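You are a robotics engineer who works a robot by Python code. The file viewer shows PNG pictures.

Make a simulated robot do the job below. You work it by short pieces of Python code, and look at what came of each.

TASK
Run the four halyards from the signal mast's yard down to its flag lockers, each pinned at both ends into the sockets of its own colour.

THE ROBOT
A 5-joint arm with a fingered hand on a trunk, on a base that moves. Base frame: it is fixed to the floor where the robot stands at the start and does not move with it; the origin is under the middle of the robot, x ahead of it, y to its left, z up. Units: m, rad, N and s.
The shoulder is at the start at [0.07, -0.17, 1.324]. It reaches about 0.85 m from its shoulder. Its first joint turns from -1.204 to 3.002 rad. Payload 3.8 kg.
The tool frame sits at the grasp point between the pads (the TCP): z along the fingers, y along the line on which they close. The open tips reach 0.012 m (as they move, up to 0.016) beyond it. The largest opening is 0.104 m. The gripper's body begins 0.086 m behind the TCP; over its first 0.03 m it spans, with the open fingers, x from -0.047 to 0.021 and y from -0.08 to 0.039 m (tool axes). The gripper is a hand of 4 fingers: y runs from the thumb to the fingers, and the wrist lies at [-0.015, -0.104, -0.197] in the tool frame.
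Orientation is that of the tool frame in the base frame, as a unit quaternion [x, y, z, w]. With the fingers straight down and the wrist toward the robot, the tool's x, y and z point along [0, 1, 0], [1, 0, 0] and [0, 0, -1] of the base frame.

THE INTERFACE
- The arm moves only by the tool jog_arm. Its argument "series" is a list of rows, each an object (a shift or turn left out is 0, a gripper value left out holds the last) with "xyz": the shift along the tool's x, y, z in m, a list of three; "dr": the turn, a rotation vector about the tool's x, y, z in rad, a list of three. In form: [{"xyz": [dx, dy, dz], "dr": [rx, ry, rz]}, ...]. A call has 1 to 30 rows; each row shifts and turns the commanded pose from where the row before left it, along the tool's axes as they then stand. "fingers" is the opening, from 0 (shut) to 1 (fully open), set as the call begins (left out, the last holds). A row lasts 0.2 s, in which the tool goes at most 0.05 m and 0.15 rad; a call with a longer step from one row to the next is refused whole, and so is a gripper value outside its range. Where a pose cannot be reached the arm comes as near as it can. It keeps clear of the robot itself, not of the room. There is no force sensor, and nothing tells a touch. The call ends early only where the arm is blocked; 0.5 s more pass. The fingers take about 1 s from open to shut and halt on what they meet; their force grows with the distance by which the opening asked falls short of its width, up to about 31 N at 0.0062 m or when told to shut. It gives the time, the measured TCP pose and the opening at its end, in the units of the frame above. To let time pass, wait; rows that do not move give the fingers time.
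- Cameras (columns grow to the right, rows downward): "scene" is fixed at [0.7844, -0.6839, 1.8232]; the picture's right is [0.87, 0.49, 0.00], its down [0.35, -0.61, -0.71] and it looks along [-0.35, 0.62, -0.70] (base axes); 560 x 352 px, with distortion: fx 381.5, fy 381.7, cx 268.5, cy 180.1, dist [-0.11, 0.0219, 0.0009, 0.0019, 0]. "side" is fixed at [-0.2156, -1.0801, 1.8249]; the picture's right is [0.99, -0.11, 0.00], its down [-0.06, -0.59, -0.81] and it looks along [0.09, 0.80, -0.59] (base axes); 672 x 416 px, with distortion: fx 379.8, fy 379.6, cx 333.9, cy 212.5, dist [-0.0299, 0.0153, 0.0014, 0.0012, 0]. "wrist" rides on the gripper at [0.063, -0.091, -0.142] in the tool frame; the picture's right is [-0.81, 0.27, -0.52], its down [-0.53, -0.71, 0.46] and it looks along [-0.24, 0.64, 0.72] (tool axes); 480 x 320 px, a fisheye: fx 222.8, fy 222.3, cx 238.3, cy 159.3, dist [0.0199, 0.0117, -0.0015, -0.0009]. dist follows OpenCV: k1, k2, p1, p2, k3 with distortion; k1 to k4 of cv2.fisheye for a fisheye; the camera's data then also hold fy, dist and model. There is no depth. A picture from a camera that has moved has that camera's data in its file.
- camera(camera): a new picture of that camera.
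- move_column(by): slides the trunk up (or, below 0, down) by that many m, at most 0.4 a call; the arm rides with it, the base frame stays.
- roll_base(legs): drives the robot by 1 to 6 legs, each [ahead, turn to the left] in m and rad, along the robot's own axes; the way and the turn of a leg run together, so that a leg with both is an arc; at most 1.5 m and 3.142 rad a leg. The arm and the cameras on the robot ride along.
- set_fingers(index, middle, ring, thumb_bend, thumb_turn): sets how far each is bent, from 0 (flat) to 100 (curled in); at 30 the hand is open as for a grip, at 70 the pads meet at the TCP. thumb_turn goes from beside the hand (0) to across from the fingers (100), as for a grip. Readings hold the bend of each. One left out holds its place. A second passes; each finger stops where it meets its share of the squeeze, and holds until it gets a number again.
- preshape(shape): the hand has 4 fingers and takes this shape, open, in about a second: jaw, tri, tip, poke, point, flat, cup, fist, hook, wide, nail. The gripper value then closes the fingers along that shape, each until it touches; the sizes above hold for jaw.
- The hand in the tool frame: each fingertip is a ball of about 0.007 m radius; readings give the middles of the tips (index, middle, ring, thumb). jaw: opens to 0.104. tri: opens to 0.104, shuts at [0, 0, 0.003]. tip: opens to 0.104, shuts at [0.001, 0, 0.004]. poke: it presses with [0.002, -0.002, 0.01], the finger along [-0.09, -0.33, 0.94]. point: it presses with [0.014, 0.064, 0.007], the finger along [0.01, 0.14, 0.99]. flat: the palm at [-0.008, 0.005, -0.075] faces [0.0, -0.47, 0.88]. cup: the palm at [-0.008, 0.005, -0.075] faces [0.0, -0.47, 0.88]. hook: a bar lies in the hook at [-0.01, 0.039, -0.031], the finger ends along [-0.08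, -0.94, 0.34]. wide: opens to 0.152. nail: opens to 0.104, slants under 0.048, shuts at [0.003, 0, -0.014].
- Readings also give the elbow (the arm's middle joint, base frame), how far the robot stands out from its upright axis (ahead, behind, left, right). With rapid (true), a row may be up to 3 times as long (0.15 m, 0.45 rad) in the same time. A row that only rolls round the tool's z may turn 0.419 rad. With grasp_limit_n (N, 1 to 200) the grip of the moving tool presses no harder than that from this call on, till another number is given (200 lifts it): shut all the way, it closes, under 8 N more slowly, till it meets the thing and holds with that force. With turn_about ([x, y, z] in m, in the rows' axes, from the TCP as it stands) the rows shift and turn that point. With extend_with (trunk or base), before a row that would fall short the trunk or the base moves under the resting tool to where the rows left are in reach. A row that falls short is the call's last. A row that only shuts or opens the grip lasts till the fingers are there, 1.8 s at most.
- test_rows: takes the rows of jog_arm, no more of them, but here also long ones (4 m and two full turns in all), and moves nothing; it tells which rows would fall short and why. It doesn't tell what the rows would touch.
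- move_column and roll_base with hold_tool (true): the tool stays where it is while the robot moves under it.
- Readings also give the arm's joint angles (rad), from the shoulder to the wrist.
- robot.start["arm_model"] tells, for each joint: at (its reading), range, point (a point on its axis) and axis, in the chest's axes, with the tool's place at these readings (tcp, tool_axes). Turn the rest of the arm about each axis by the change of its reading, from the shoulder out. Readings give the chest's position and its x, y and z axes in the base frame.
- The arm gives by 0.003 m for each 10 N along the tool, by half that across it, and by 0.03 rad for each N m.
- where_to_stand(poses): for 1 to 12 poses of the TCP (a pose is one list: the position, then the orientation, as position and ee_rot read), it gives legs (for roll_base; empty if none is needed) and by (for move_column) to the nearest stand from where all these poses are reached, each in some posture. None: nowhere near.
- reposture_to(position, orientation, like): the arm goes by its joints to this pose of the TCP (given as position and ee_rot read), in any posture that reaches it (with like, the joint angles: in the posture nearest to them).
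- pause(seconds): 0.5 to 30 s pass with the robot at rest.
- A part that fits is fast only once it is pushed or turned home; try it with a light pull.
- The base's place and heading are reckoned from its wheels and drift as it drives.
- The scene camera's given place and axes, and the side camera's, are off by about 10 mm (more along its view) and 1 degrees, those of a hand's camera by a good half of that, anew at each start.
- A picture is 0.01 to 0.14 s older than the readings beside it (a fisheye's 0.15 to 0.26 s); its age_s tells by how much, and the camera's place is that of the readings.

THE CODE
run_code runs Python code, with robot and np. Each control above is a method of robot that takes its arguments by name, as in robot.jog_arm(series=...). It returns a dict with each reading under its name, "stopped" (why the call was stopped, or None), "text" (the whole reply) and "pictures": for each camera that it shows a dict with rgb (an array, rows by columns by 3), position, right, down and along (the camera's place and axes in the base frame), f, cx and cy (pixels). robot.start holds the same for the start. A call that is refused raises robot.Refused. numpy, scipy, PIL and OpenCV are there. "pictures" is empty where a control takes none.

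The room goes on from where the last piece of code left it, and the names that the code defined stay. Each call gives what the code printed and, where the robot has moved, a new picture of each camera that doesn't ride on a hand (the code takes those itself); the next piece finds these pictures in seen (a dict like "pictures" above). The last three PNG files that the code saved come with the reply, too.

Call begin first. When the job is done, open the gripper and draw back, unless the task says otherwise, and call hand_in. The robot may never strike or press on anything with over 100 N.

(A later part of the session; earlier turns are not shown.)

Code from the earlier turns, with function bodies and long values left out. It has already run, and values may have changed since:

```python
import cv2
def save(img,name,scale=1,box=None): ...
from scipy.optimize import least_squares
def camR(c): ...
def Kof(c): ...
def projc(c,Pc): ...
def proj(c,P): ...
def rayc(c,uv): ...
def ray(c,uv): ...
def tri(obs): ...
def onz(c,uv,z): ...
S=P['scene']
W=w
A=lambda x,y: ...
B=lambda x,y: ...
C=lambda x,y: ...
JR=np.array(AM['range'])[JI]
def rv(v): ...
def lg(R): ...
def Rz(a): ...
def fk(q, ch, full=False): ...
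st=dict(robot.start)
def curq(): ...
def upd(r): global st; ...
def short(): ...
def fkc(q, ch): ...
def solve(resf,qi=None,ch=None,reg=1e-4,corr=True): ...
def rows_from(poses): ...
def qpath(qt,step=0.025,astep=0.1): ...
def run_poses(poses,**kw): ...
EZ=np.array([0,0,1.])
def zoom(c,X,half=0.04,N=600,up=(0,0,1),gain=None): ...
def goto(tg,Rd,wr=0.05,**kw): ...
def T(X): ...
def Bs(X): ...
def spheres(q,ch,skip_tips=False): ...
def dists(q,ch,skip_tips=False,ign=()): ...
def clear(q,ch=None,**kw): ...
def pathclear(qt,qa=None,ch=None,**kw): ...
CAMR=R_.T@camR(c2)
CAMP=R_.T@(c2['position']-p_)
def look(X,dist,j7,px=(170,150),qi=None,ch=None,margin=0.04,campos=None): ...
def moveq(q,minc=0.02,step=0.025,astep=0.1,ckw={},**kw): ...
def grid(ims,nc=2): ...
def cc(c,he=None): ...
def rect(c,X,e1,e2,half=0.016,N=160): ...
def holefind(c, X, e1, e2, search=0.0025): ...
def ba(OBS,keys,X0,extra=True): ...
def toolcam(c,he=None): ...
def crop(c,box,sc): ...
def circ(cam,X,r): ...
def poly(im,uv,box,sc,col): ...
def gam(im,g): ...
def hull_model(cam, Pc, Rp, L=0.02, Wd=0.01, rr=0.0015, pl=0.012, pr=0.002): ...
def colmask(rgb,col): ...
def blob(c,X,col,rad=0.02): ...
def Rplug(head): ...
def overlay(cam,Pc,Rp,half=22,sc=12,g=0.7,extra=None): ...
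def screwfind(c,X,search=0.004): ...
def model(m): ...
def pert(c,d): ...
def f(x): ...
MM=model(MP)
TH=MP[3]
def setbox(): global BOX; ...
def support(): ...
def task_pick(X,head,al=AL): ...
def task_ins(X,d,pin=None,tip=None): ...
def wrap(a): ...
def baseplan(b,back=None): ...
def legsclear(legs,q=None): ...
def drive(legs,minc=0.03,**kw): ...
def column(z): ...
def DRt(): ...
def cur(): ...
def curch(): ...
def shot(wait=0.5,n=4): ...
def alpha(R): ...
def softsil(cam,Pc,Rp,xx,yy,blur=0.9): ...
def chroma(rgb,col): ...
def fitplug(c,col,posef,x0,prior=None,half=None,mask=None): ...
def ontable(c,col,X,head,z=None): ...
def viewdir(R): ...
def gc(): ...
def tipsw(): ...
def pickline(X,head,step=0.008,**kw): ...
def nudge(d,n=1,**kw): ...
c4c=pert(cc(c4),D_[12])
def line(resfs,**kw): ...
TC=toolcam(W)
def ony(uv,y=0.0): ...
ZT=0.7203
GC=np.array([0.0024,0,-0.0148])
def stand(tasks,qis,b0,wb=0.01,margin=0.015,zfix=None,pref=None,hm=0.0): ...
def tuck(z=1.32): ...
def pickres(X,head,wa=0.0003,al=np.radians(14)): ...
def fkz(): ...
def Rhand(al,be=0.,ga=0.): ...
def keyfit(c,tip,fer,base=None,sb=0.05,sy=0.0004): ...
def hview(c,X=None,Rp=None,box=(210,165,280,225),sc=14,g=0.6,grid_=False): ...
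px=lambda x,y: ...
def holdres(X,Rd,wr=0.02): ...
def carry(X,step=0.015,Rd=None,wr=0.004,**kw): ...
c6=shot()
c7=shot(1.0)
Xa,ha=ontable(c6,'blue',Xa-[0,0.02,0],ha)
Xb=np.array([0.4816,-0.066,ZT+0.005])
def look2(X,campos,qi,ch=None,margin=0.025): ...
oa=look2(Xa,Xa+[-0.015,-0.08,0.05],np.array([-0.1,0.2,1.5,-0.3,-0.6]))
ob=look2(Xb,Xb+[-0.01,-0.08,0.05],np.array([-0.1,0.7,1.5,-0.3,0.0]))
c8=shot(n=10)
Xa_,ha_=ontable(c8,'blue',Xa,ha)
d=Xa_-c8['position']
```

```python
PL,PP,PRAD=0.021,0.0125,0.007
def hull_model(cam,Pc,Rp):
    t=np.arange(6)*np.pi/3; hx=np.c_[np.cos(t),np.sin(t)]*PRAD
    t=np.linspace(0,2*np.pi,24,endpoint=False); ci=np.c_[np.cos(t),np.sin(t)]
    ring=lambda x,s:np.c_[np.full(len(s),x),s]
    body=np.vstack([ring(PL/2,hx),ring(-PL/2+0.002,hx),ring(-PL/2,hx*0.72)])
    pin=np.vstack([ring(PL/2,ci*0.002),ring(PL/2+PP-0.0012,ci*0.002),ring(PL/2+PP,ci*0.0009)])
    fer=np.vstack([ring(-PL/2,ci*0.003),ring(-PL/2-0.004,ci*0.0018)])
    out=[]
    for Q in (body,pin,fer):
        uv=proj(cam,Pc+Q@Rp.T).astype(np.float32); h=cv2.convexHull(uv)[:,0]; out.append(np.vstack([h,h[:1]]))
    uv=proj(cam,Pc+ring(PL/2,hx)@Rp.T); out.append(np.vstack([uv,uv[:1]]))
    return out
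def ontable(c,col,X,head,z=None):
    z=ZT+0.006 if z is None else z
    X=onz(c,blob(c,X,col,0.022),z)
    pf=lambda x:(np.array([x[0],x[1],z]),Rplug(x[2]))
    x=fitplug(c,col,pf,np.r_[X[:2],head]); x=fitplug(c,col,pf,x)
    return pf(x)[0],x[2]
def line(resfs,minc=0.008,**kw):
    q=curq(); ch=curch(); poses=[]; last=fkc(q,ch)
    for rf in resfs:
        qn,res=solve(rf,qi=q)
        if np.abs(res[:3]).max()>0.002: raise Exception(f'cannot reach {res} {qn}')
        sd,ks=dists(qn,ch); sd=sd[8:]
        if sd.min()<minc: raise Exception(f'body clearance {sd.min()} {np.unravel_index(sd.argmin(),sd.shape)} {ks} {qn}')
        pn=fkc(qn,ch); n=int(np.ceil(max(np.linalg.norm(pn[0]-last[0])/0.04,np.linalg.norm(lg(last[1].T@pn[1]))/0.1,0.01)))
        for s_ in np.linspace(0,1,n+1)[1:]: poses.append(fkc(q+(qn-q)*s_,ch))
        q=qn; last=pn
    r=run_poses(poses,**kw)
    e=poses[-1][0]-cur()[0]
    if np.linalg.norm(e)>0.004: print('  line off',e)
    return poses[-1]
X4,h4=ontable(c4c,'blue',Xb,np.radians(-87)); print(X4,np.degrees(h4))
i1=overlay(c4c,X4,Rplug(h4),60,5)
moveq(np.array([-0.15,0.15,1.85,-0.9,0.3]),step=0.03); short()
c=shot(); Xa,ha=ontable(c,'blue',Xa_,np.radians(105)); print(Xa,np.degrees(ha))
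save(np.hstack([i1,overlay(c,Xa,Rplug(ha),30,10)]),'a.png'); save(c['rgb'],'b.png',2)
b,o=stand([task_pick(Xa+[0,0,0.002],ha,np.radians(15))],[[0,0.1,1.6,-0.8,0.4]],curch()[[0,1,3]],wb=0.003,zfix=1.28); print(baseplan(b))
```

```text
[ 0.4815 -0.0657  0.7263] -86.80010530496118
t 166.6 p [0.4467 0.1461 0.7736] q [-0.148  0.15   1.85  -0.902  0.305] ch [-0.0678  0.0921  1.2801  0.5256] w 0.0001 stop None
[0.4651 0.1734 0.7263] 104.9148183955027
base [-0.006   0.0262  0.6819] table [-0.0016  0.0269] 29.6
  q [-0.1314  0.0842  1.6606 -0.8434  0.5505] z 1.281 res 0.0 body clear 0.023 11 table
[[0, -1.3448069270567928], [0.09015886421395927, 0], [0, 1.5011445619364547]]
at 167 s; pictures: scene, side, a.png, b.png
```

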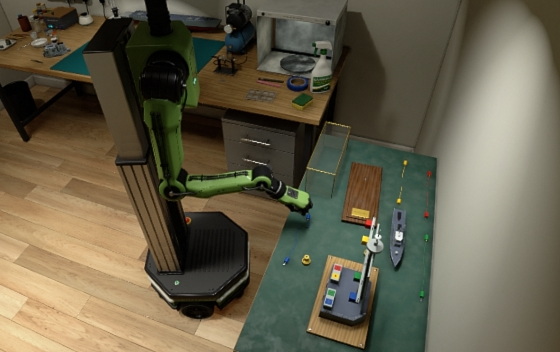

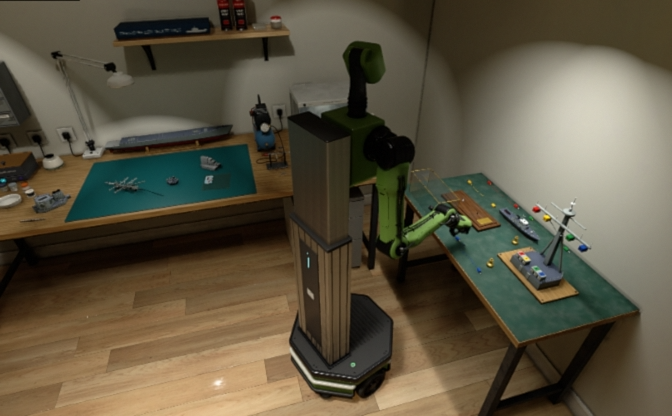

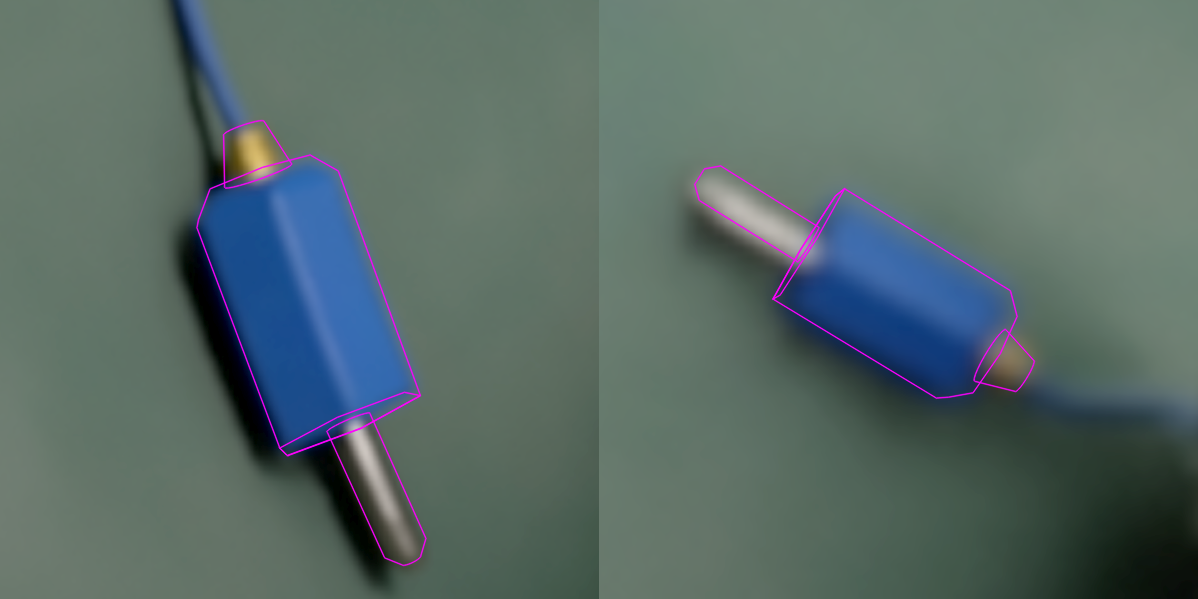

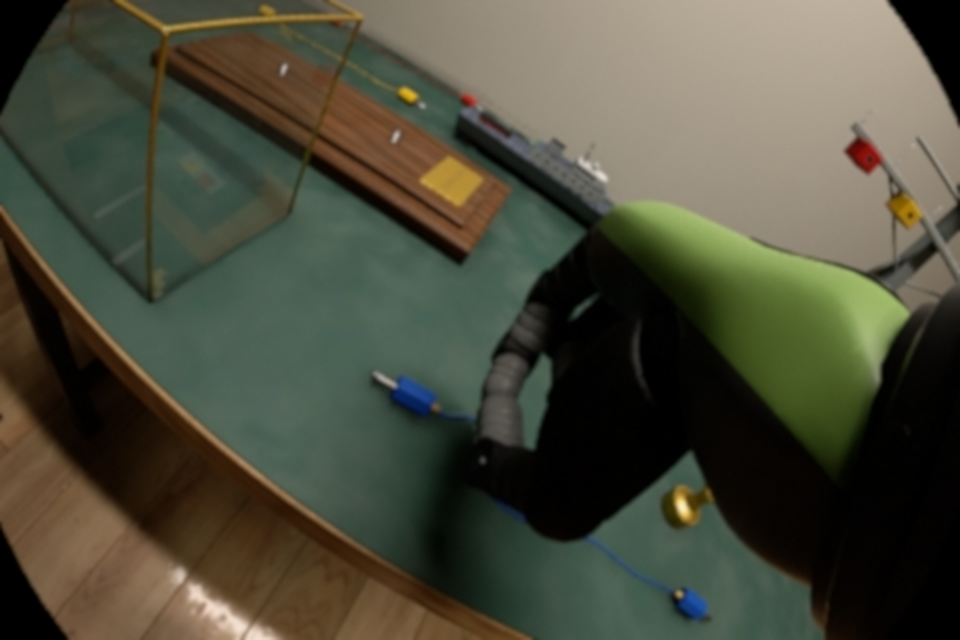

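```python
tuck(); drive(baseplan(b)); 
def hover(X,head,z=None,qi=None,back=0.05,minc=0.015):
    if z: column(z)
    q,res=solve(pickres(X+[0,0,0.002],head),qi=[0,0.1,1.6,-0.8,0.5] if qi is None else qi); R=fk(q,curch())[1]; print('grasp q',q,'alpha',round(alpha(R),1),np.abs(res).max().round(4))
    q,res=solve(pickres(X+back*viewdir(R),head),qi=q)
    moveq(q,minc=minc); short()
upd(robot.jog_arm(series=[{}],fingers=0.26,grasp_limit_n=10))
hover(Xa,ha,1.28)
c=shot(); Xa,ha=ontable(c,'blue',Xa,ha); print(Xa,np.degrees(ha))
save(overlay(c,Xa,Rplug(ha),35,10,g=0.5),'a.png')
```

```text
legs [[0.0, -1.338], [0.09, 0.0], [0.0, 1.494]] (np.float64(0.1368), 4, 'glass') [-0.006   0.0262  1.3181  0.6819]
t 177.6 p [0.4599 0.1882 0.9584] q [-0.098  0.047  2.299 -1.302  0.293] ch [-0.005   0.0259  1.3186  0.6685] w 0.0001 stop None
grasp q [-0.1203  0.0658  1.654  -0.8476  0.5249] alpha 15.1 0.0
t 181.9 p [0.4352 0.1769 0.7531] q [-0.201  0.035  1.862 -0.962  0.52 ] ch [-0.0051  0.0242  1.2789  0.6672] w 0.0275 stop None
[0.4666 0.1719 0.7263] 107.26131251544214
at 182 s; pictures: scene, side, a.png
```

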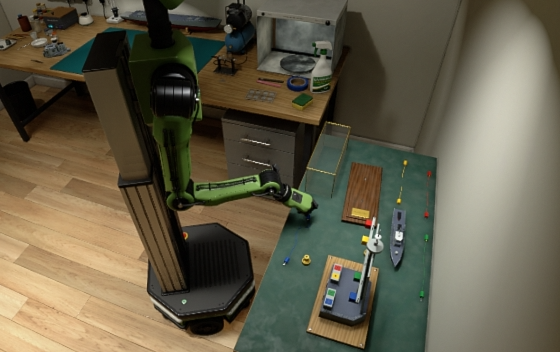

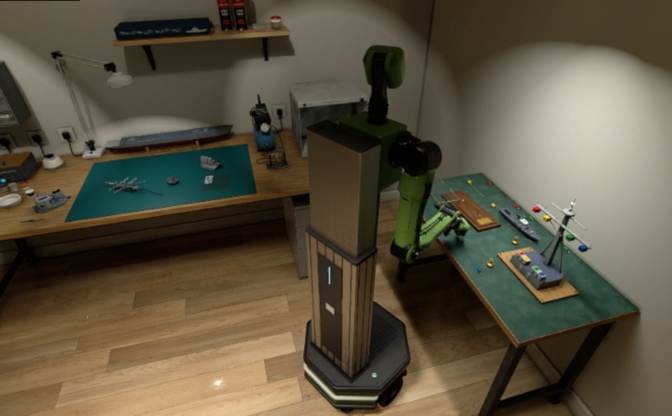

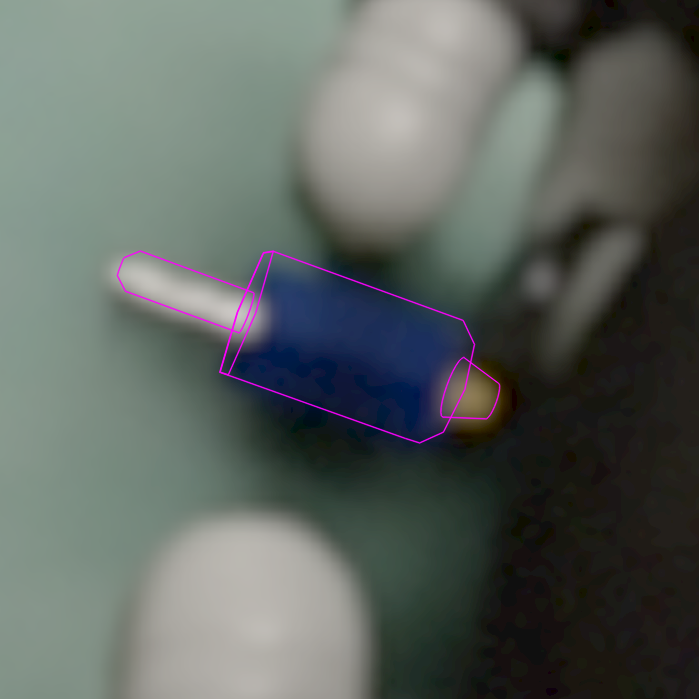

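```python
ha=np.radians(106.5); pv=np.array([np.cos(ha),np.sin(ha),0])
pickline(np.r_[Xa[:2],ZT+0.026]-0.002*pv,ha)
pickline(np.r_[Xa[:2],ZT+0.013]-0.002*pv,ha,0.004); print(tipsw(),alpha(cur()[1]))
c=shot(); Xa2,ha2=ontable(c,'blue',Xa,ha); rel=Rplug(ha).T@(Xa2-tipsw().mean(0)); print('rel',rel,np.degrees(ha2))
i0=overlay(c,Xa2,Rplug(ha2),35,10,g=0.6)
nudge(Rplug(ha)@[rel[0]-0.002,rel[1],0],fingers=0.21); print(st['width'],tipsw())
def touch(nmax=10,thr=0.0012,stp=0.001):
    z0=fkz()[2]; g0=gc()[2]
    for i in range(nmax):
        nudge([0,0,-stp]); d=fkz()[2]-(z0-stp*(i+1))
        print(i,gc()[2].round(4),fkz()[2].round(4),d.round(4),end=' | ')
        if d>thr: break
    print(); return d
d=touch()
save(i0,'a.png')
```

```text
[[0.4866 0.1752 0.7316]
 [0.447  0.1623 0.7334]] 13.138653707970008
rel [ 0.0038 -0.0012 -0.0065] 108.36553451977612
0.0255 [[0.4853 0.1757 0.7342]
 [0.4497 0.1652 0.7356]]
0 0.7314 0.732 -0.0003 | 1 0.7313 0.7315 0.0002 | 2 0.7305 0.7302 -0.0 | 3 0.7302 0.7283 -0.0009 | 4 0.7279 0.7275 -0.0008 | 5 0.7277 0.7277 0.0004 | 6 0.7274 0.7271 0.0009 | 7 0.7275 0.7269 0.0016 |
at 190 s; pictures: scene, side, a.png
```

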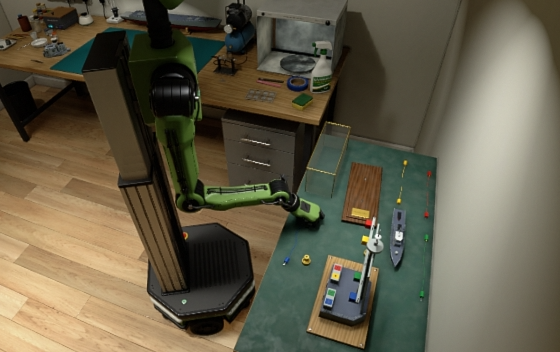

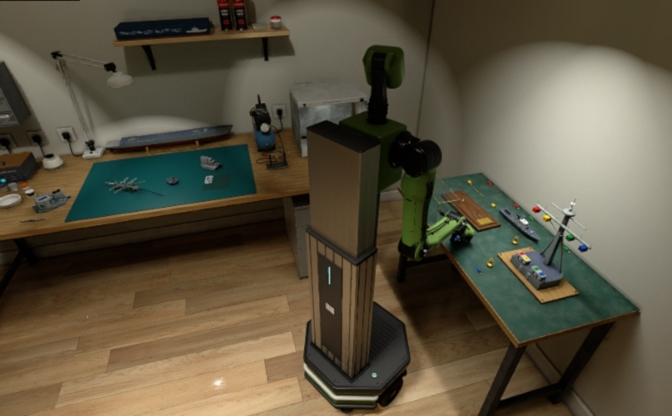

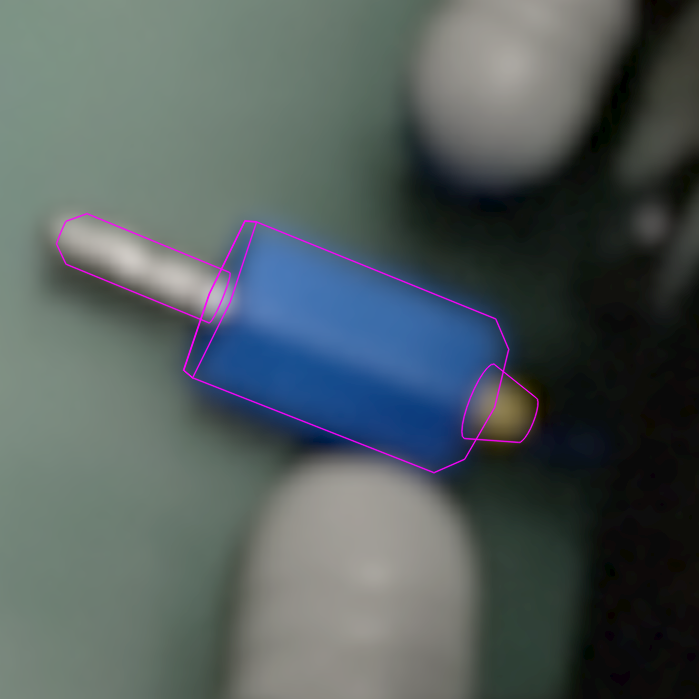

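```python
nudge([0,0,0.0017]); print(gc(),fkz())
c0=shot()
upd(robot.jog_arm(series=[{}],fingers=0.0,grasp_limit_n=9)); print(st['width'],st['fingertips'],tipsw())
ca=shot(1.0); print(st['width'],st['fingertips'],tipsw())
HB=(210,160,290,240)
save(np.hstack([gam(crop(x,HB,8),0.6) for x in (c0,ca)]),'a.png')
```

```text
[0.4677 0.1716 0.7277] [0.4684 0.1706 0.7271]
0.0122 [[0.0029, 0.0119, -0.0127], [-0.0083, -0.003, -0.0472], [-0.0256, -0.0078, -0.0556], [0.0026, -0.0145, -0.0146]] [[0.4788 0.176  0.7258]
 [0.4538 0.1678 0.7276]]
0.0081 [[0.0041, 0.0098, -0.014], [-0.008, -0.0043, -0.0548], [-0.0252, -0.0071, -0.062], [0.0026, -0.0132, -0.0159]] [[0.4766 0.176  0.727 ]
 [0.4551 0.1676 0.7286]]
at 193 s; pictures: scene, side, a.png
```

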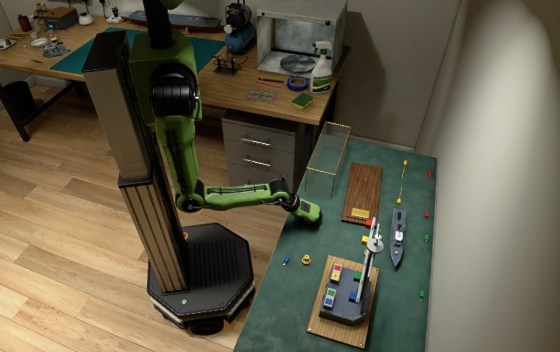

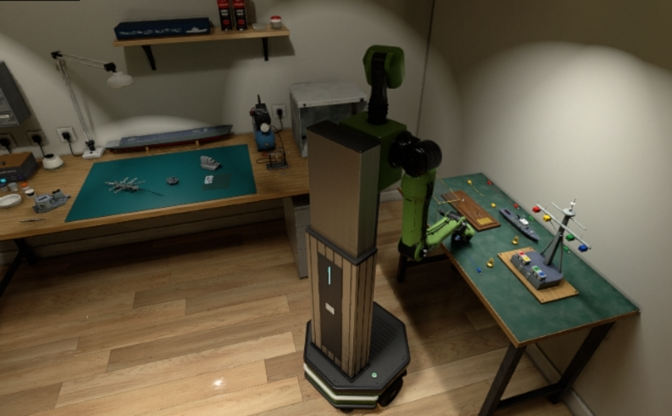

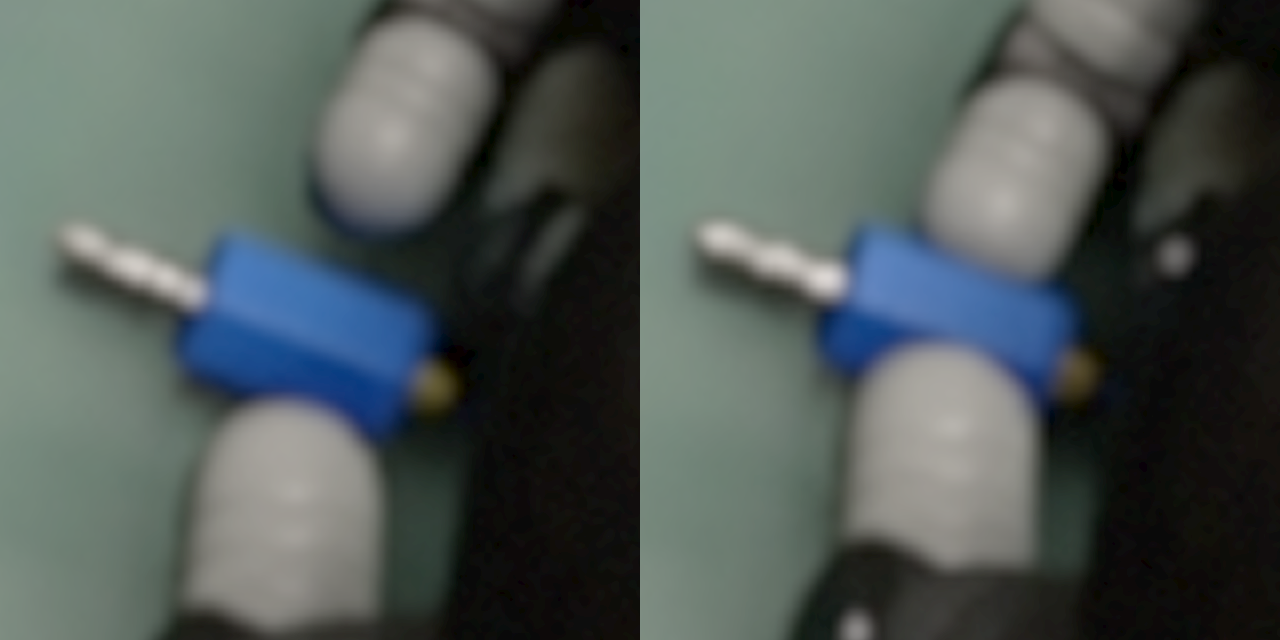

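```python
def fith(c,x0,mask=None):
    pass
px=lambda x,y:np.array([210+x/8,160+y/8])
ca['st']=st
Xh,Rh=keyfit(ca,px(712-640,238),px(1078-640,375))
box=(215,165,285,240)
im=hview(ca,Xh,Rh,box,12)
for ft in np.array(st['fingertips'])[[0,3]]: poly(im,circ(TC,ft,0.007),box,12,(0,255,0))
X0,h0=ontable(c0,'blue',Xa2,ha); print(X0,np.degrees(h0)); p,R=c0['tool']; print(R.T@(X0-p),c0['st']['fingertips'])
im0=hview(c0,R.T@(X0-p),R.T@Rplug(h0),box,12)
for ft in np.array(c0['st']['fingertips'])[[0,3]]: poly(im0,circ(TC,ft,0.007),box,12,(0,255,0))
save(np.hstack([im0,im]),'a.png')
ims=[]
for cam in ('scene','side'):
    cs=[robot.camera(camera=cam)['pictures'][cam] for _ in range(6)]; c=dict(cs[0]); c['rgb']=np.mean([x['rgb'] for x in cs],0)
    uv=proj(c,gc())[0]; ims.append(gam(crop(c,(uv[0]-30,uv[1]-35,uv[0]+20,uv[1]+15),12),0.6)[:598,:598])
save(np.hstack(ims),'b.png')
```

```text
centre [ 0.0043 -0.0021 -0.0139] rel [ 0.0012 -0.0004  0.0006] al,be [19.8384  0.5116] res [ 1.2  0.3 -1.4 -1.   1.   0.2]
[0.4656 0.1721 0.7263] 109.15444038854352
[ 0.0032 -0.002  -0.0131] [[0.0018, 0.0191, -0.0144], [-0.0083, -0.003, -0.0472], [-0.0256, -0.0078, -0.0556], [0.0017, -0.019, -0.0149]]
at 193 s; pictures: a.png, b.png
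```

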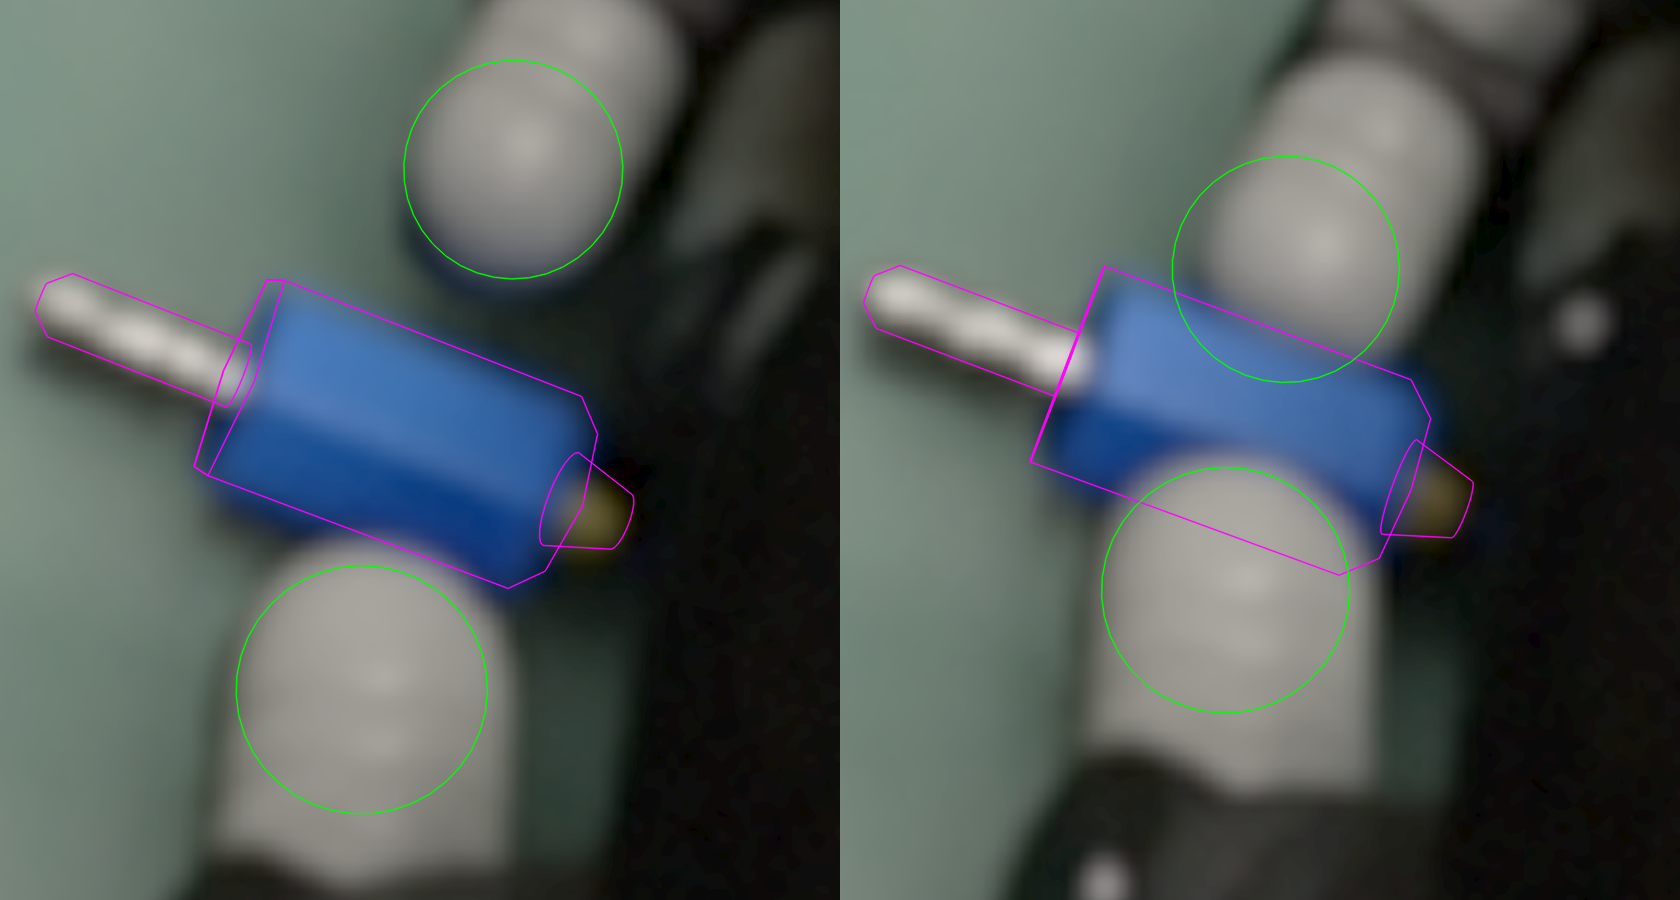

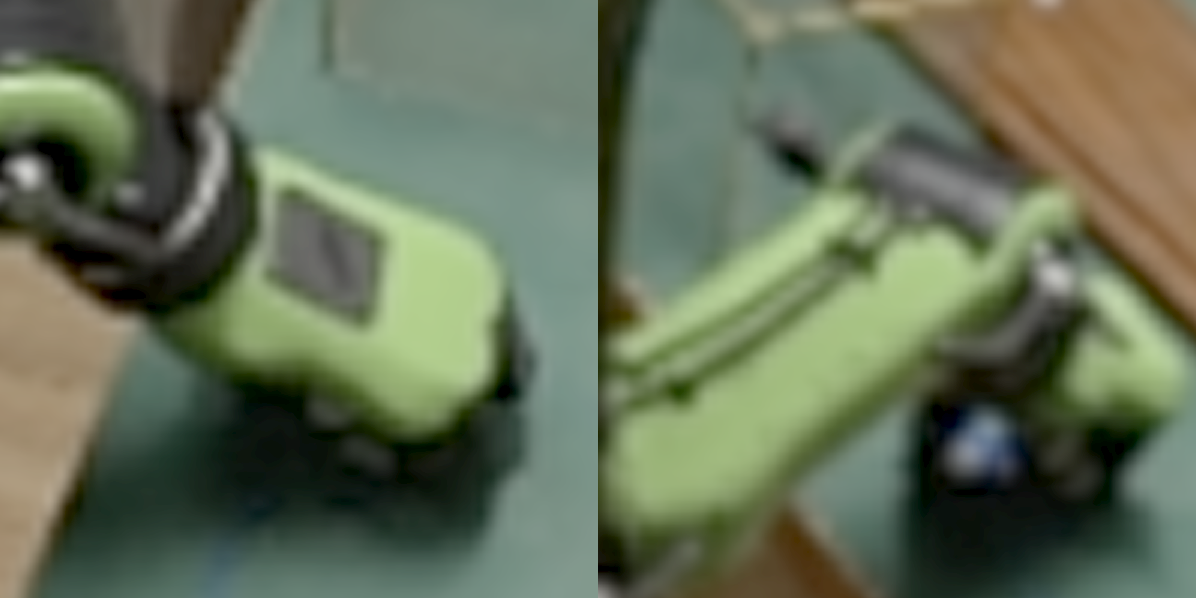

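```python
def hs(): print('w',st['width'],st['fingertips'][0],st['fingertips'][3])
nudge([0,0,0.016],4); hs()
cb=shot(); hs()
cd=shot(3.0); hs()
ce=shot(5.0); hs()
save(np.hstack([gam(crop(x,HB,6),0.6) for x in (cb,cd,ce)]),'a.png')
```

```text
w 0.0085 [0.0028, 0.0115, -0.0133] [0.0026, -0.0132, -0.0159]
w 0.0085 [0.0028, 0.0115, -0.0133] [0.0026, -0.0132, -0.0159]
w 0.0085 [0.0028, 0.0115, -0.0133] [0.0026, -0.0132, -0.0159]
w 0.0081 [0.004, 0.0099, -0.0141] [0.0033, -0.0139, -0.015]
at 202 s; pictures: scene, side, a.png
```

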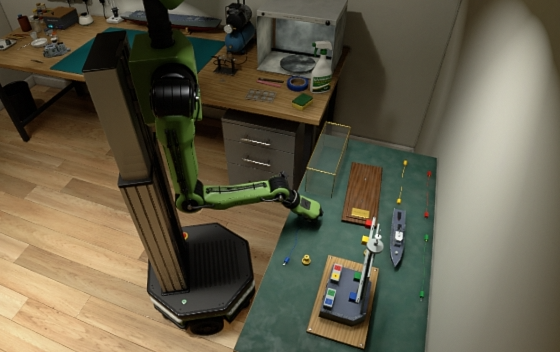

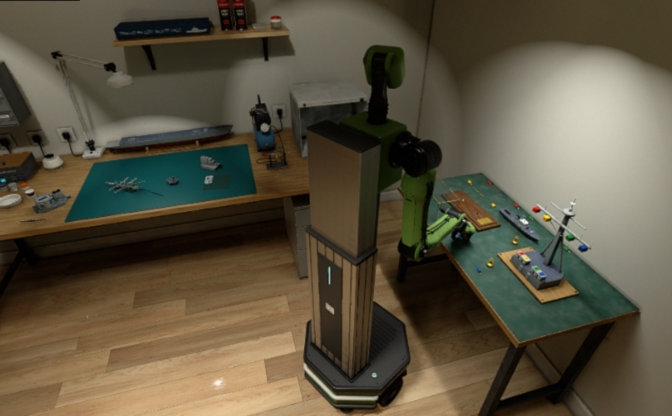

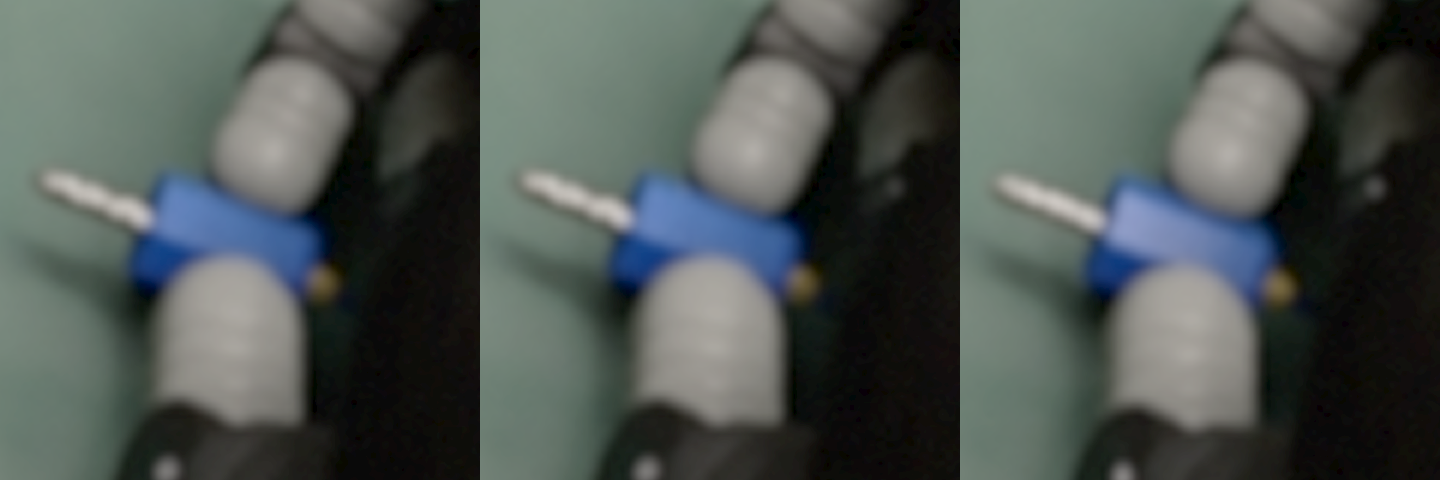

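```python
cs_=[]
for i in range(3):
    cs_.append(shot(6.0)); hs()
save(np.hstack([gam(crop(x,HB,6),0.6) for x in cs_]),'a.png')
```

```text
w 0.0086 [0.0026, 0.0099, -0.0136] [0.0029, -0.0126, -0.0169]
w 0.0086 [0.0026, 0.0099, -0.0136] [0.0029, -0.0126, -0.0169]
w 0.0086 [0.0026, 0.0099, -0.0136] [0.0029, -0.0126, -0.0169]
at 220 s; pictures: scene, side, a.png
```

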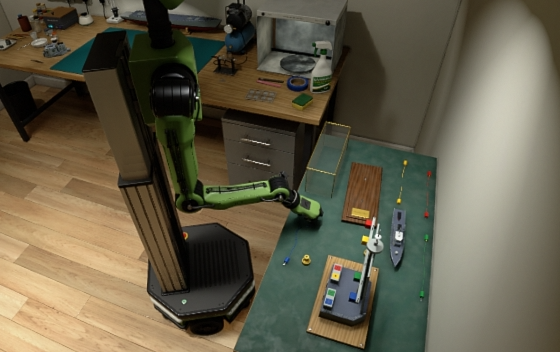

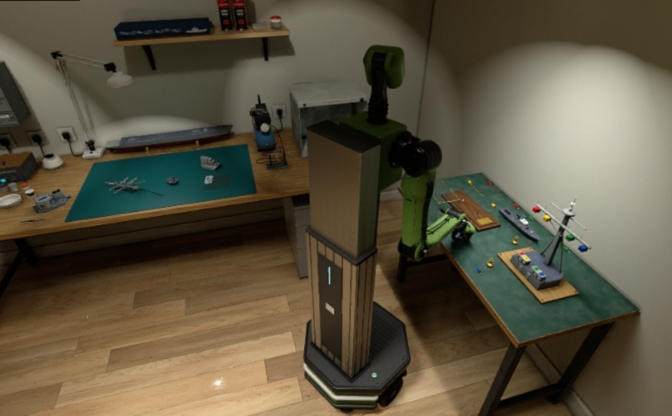

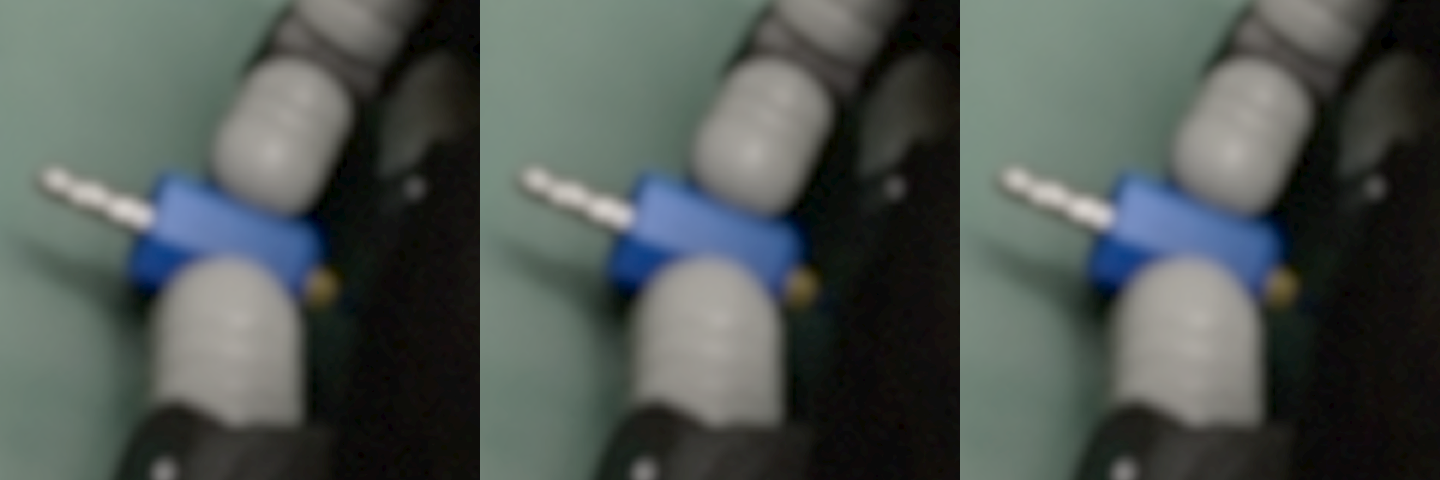

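```python
cH=shot(n=8)
Xh=np.array([0.0045,-0.0015,-0.0135]); Rh=Rhand(np.radians(14))
def insres(X,d,Xh_,Rh_,off=0.0):
    # puts the pin's tip at X - off*d with the pin along d
    tip=Xh_+Rh_[:,0]*(PL/2+PP); pin=Rh_[:,0]
    return lambda p,R:np.r_[p+R@tip-(X-off*d),0.1*(R@pin-d)]
def azi(v): return np.degrees(wrap(np.arctan2(v[1],v[0])-TH))
for hd in (-0.3,-0.15,0,0.2,0.4):
  for z in (1.1,1.2,1.3):
    ch=np.array([0,0.025,z,hd]); q,res=solve(insres(MM['L','blue'],-EZ,Xh,Rh,-PP),ch=ch,qi=[0.2,0.3,1.4,0,-1.3]); p,R=fk(q,ch)
    sd,ks=dists(q,ch); sd=sd[8:]; ii,jj=np.unravel_index(sd.argmin(),sd.shape)
    print(hd,z,q,np.abs(res).max().round(4),'y az',azi(R[:,1]).round(),sd.min().round(3),ii+8,ks[jj],T(p+R@CAMP))
save(hview(cH,Xh,Rh),'a.png')
```

```text
-0.3 1.1 [ 0.7136 -0.15    1.2472 -1.0853 -0.7823] 0.1061 y az 13.0 0.076 9 lockers [ 0.4941 -0.2813  0.8644]
-0.3 1.2 [ 0.61   -0.15    1.0121 -0.6536 -0.861 ] 0.1024 y az 15.0 0.064 9 lockers [ 0.4898 -0.274   0.8432]
-0.3 1.3 [ 0.7646 -0.15    0.0549  0.5217 -0.9972] 0.0917 y az 22.0 0.038 15 table [ 0.467  -0.2537  0.7815]
-0.15 1.1 [ 0.4469 -0.15    1.5388 -0.7713 -1.3159] 0.0449 y az 36.0 0.027 9 lockers [ 0.4796 -0.2375  0.8046]
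-0.15 1.2 [ 0.3701 -0.15    1.2376 -0.3152 -1.3692] 0.0382 y az 36.0 0.022 9 lockers [ 0.4798 -0.2288  0.7884]
-0.15 1.3 [ 0.7112 -0.15    0.0549  0.6896 -1.4771] 0.0154 y az 40.0 0.012 9 lockers [ 0.482  -0.2133  0.7571]
0 1.1 [ 0.287  -0.0734  1.6834 -0.5953 -1.4919] 0.0 y az 45.0 0.021 9 lockers [ 0.4747 -0.2107  0.7782]
0 1.2 [ 0.2495 -0.0622  1.3817 -0.2557 -1.4816] 0.0 y az 44.0 0.021 9 lockers [ 0.4749 -0.2095  0.7782]
0 1.3 [ 0.3377 -0.0491  0.8892  0.1488 -1.4675] 0.0 y az 44.0 0.021 9 lockers [ 0.475  -0.2092  0.7782]
0.2 1.1 [ 0.1665  0.2648  1.8158 -0.6188 -1.154 ] 0.0 y az 49.0 0.024 9 lockers [ 0.4726 -0.2217  0.7782]
0.2 1.2 [ 0.1215  0.2201  1.5214 -0.2743 -1.1975] 0.0 y az 50.0 0.024 9 lockers [ 0.472  -0.2261  0.7782]
0.2 1.3 [ 0.1916  0.17    1.0764  0.1028 -1.2501] 0.0 y az 50.0 0.024 9 lockers [ 0.4719 -0.2269  0.7782]
0.4 1.1 [-0.1128  0.783   1.8779 -0.423  -0.6244] 0.0 y az 61.0 0.026 11 lockers [ 0.4711 -0.257   0.7782]
0.4 1.2 [-0.0927  0.5836  1.5806 -0.1322 -0.8268] 0.0 y az 62.0 0.026 11 lockers [ 0.4712 -0.2594  0.7782]
0.4 1.3 [ 0.0169  0.4215  1.1588  0.1801 -0.9901] 0.0 y az 60.0 0.026 11 lockers [ 0.471  -0.2549  0.7782]
at 221 s; pictures: scene, side, a.png
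```

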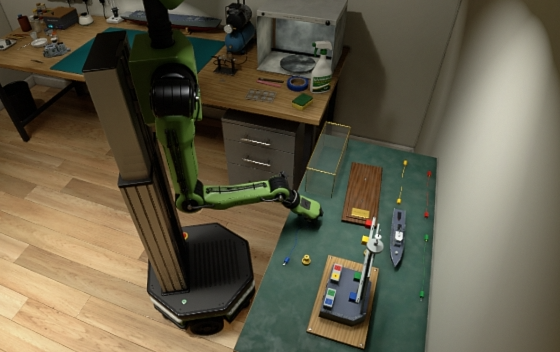

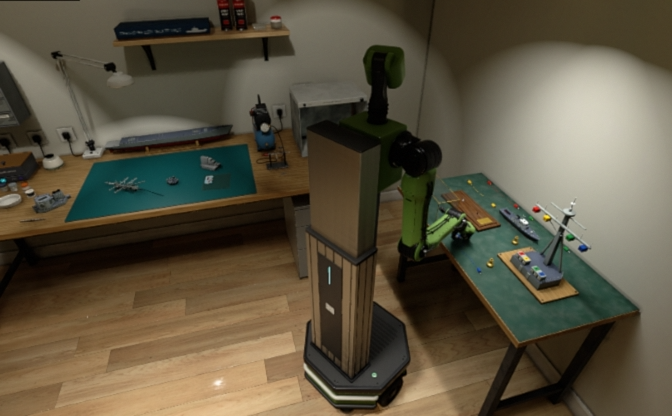

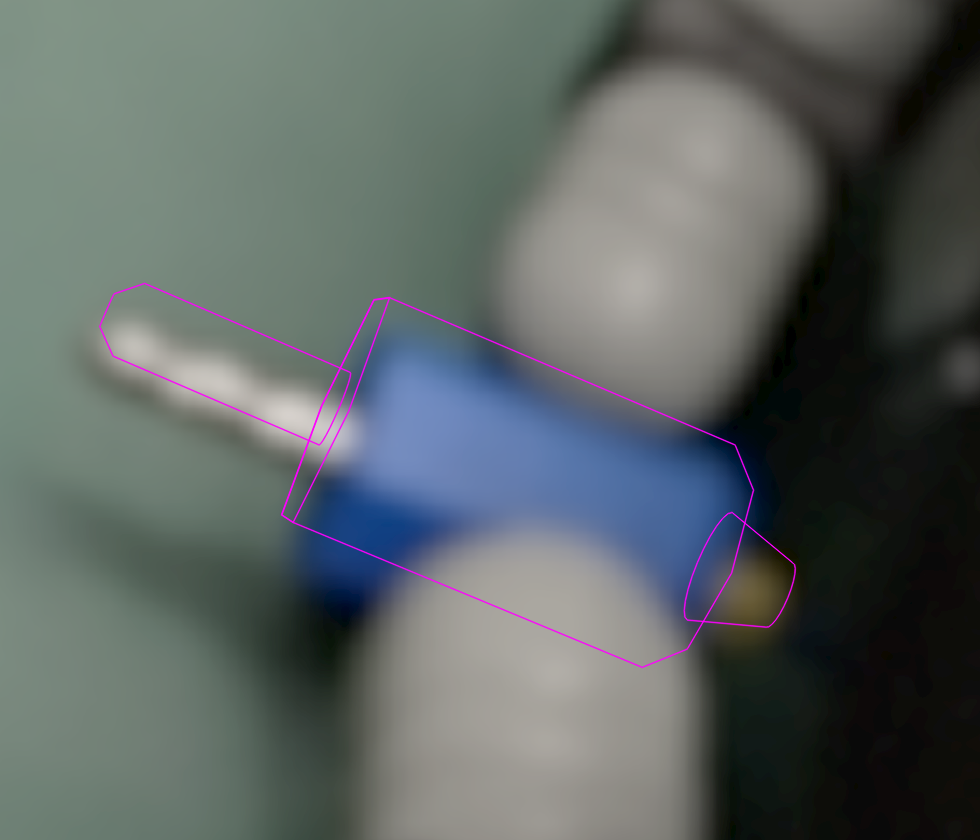

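```python
def showpose(dirt,hd,dist=0.42,qi=[1.3,0.4,1.2,0,1.0],z=1.47,b=None):
    ch=curch().copy(); ch[2]=z; ch[3]=hd
    def f(q):
        p,R=fk(q,ch); X=p+R@Xh; d=S['position']-X; n=np.linalg.norm(d); uv=proj(S,X)[0]
        return np.r_[0.3*(R@dirt-d/n),n-dist,0.002*max(0,70-uv[0]),0.002*max(0,uv[0]-490),0.002*max(0,50-uv[1]),0.002*max(0,uv[1]-300),max(0,-0.40-T(X)[1]),0.002*(q-qi),0.05*min(q[2]-0.5,0)]
    s=least_squares(f,np.array(qi,float),bounds=(JR[:,0]+.05,JR[:,1]-.05)); p,R=fk(s.x,ch); X=p+R@Xh
    return s.x,np.abs(s.fun[:3]).max().round(4),np.linalg.norm(S['position']-X).round(3),proj(S,X)[0].round(),T(X),clear(s.x,ch)
for hd in (0.1,-0.1,-0.3):
    print(hd,showpose(Rh[:,0],hd))
    print('  n',showpose(np.array([0.108,0.805,-0.53])/0.97,hd,qi=[1.3,0.4,1.2,0,1.5]))
    print('  -n',showpose(-np.array([0.108,0.805,-0.53])/0.97,hd,qi=[1.3,0.4,1.2,0,-1.5]))
```

```text
0.1 (array([ 1.3413,  0.3354,  1.3724, -1.3942,  2.8931]), np.float64(0.0), np.float64(0.429), array([434.,  49.]), array([ 0.6949, -0.4103,  1.6557]), (np.float64(0.2214), 2, 'wall'))
  n (array([ 1.6488,  0.367 ,  0.9666, -1.5614,  1.1419]), np.float64(0.0), np.float64(0.429), array([434.,  49.]), array([ 0.6952, -0.4103,  1.6558]), (np.float64(0.2207), 2, 'wall'))
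  -n (array([ 1.788 ,  0.266 ,  0.7214, -1.5194, -1.9685]), np.float64(0.0), np.float64(0.429), array([434.,  49.]), array([ 0.6951, -0.4102,  1.6558]), (np.float64(0.2048), 7, 'wall'))
-0.1 (array([ 1.3377,  0.0868,  1.2603, -1.1484,  2.8726]), np.float64(0.0), np.float64(0.429), array([434.,  49.]), array([ 0.695 , -0.4103,  1.6557]), (np.float64(0.2178), 2, 'wall'))
  n (array([ 1.6996,  0.1385,  0.7747, -1.3895,  1.1669]), np.float64(0.0), np.float64(0.429), array([434.,  49.]), array([ 0.6951, -0.4102,  1.6558]), (np.float64(0.2204), 2, 'wall'))
  -n (array([ 1.9048,  0.0611,  0.4528, -1.4891, -1.9949]), np.float64(0.0023), np.float64(0.431), array([399.,  50.]), array([ 0.6613, -0.4102,  1.6486]), (np.float64(0.2369), 7, 'wall'))
-0.3 (array([ 1.3472, -0.0317,  0.3586,  1.6967, -2.063 ]), np.float64(0.0092), np.float64(0.453), array([239.,  44.]), array([ 0.4888, -0.4302,  1.6349]), (np.float64(0.3256), 14, 'wall'))
  n (array([1.3857, 0.0818, 0.32  , 1.745 , 2.8184]), np.float64(0.0175), np.float64(0.471), array([192.,  40.]), array([ 0.4329, -0.4377,  1.6347]), (np.float64(0.3574), 14, 'wall'))
  -n (array([ 1.3538,  0.0781,  0.3518,  1.9299, -0.385 ]), np.float64(0.0124), np.float64(0.46), array([218.,  42.]), array([ 0.464 , -0.4337,  1.6346]), (np.float64(0.3374), 16, 'wall'))
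at 221 s; pictures: none, as the robot has not moved
```

```python
column(1.38); hs(); column(1.47); hs()
c=shot()
q=np.array([0.1,0.08,1.9,-1.1,0.6]); print(fk(q,curch())[0])
moveq(q,step=0.012); short()
c2_=shot(1.5)
save(np.hstack([c['rgb'],c2_['rgb']]),'a.png',1.5); save(hview(c2_,Xh,Rh),'b.png')
```

```text
w 0.0079 [0.0041, 0.0099, -0.0142] [0.0032, -0.0144, -0.0152]
w 0.0079 [0.0041, 0.0099, -0.0142] [0.0032, -0.0144, -0.0152]
[0.543  0.2378 1.074 ]
t 228.3 p [0.5434 0.2386 1.0751] q [ 0.103  0.079  1.902 -1.108  0.602] ch [-0.0066  0.0248  1.4721  0.6672] w 0.0069 stop None
at 230 s; pictures: scene, side, a.png, b.png
```

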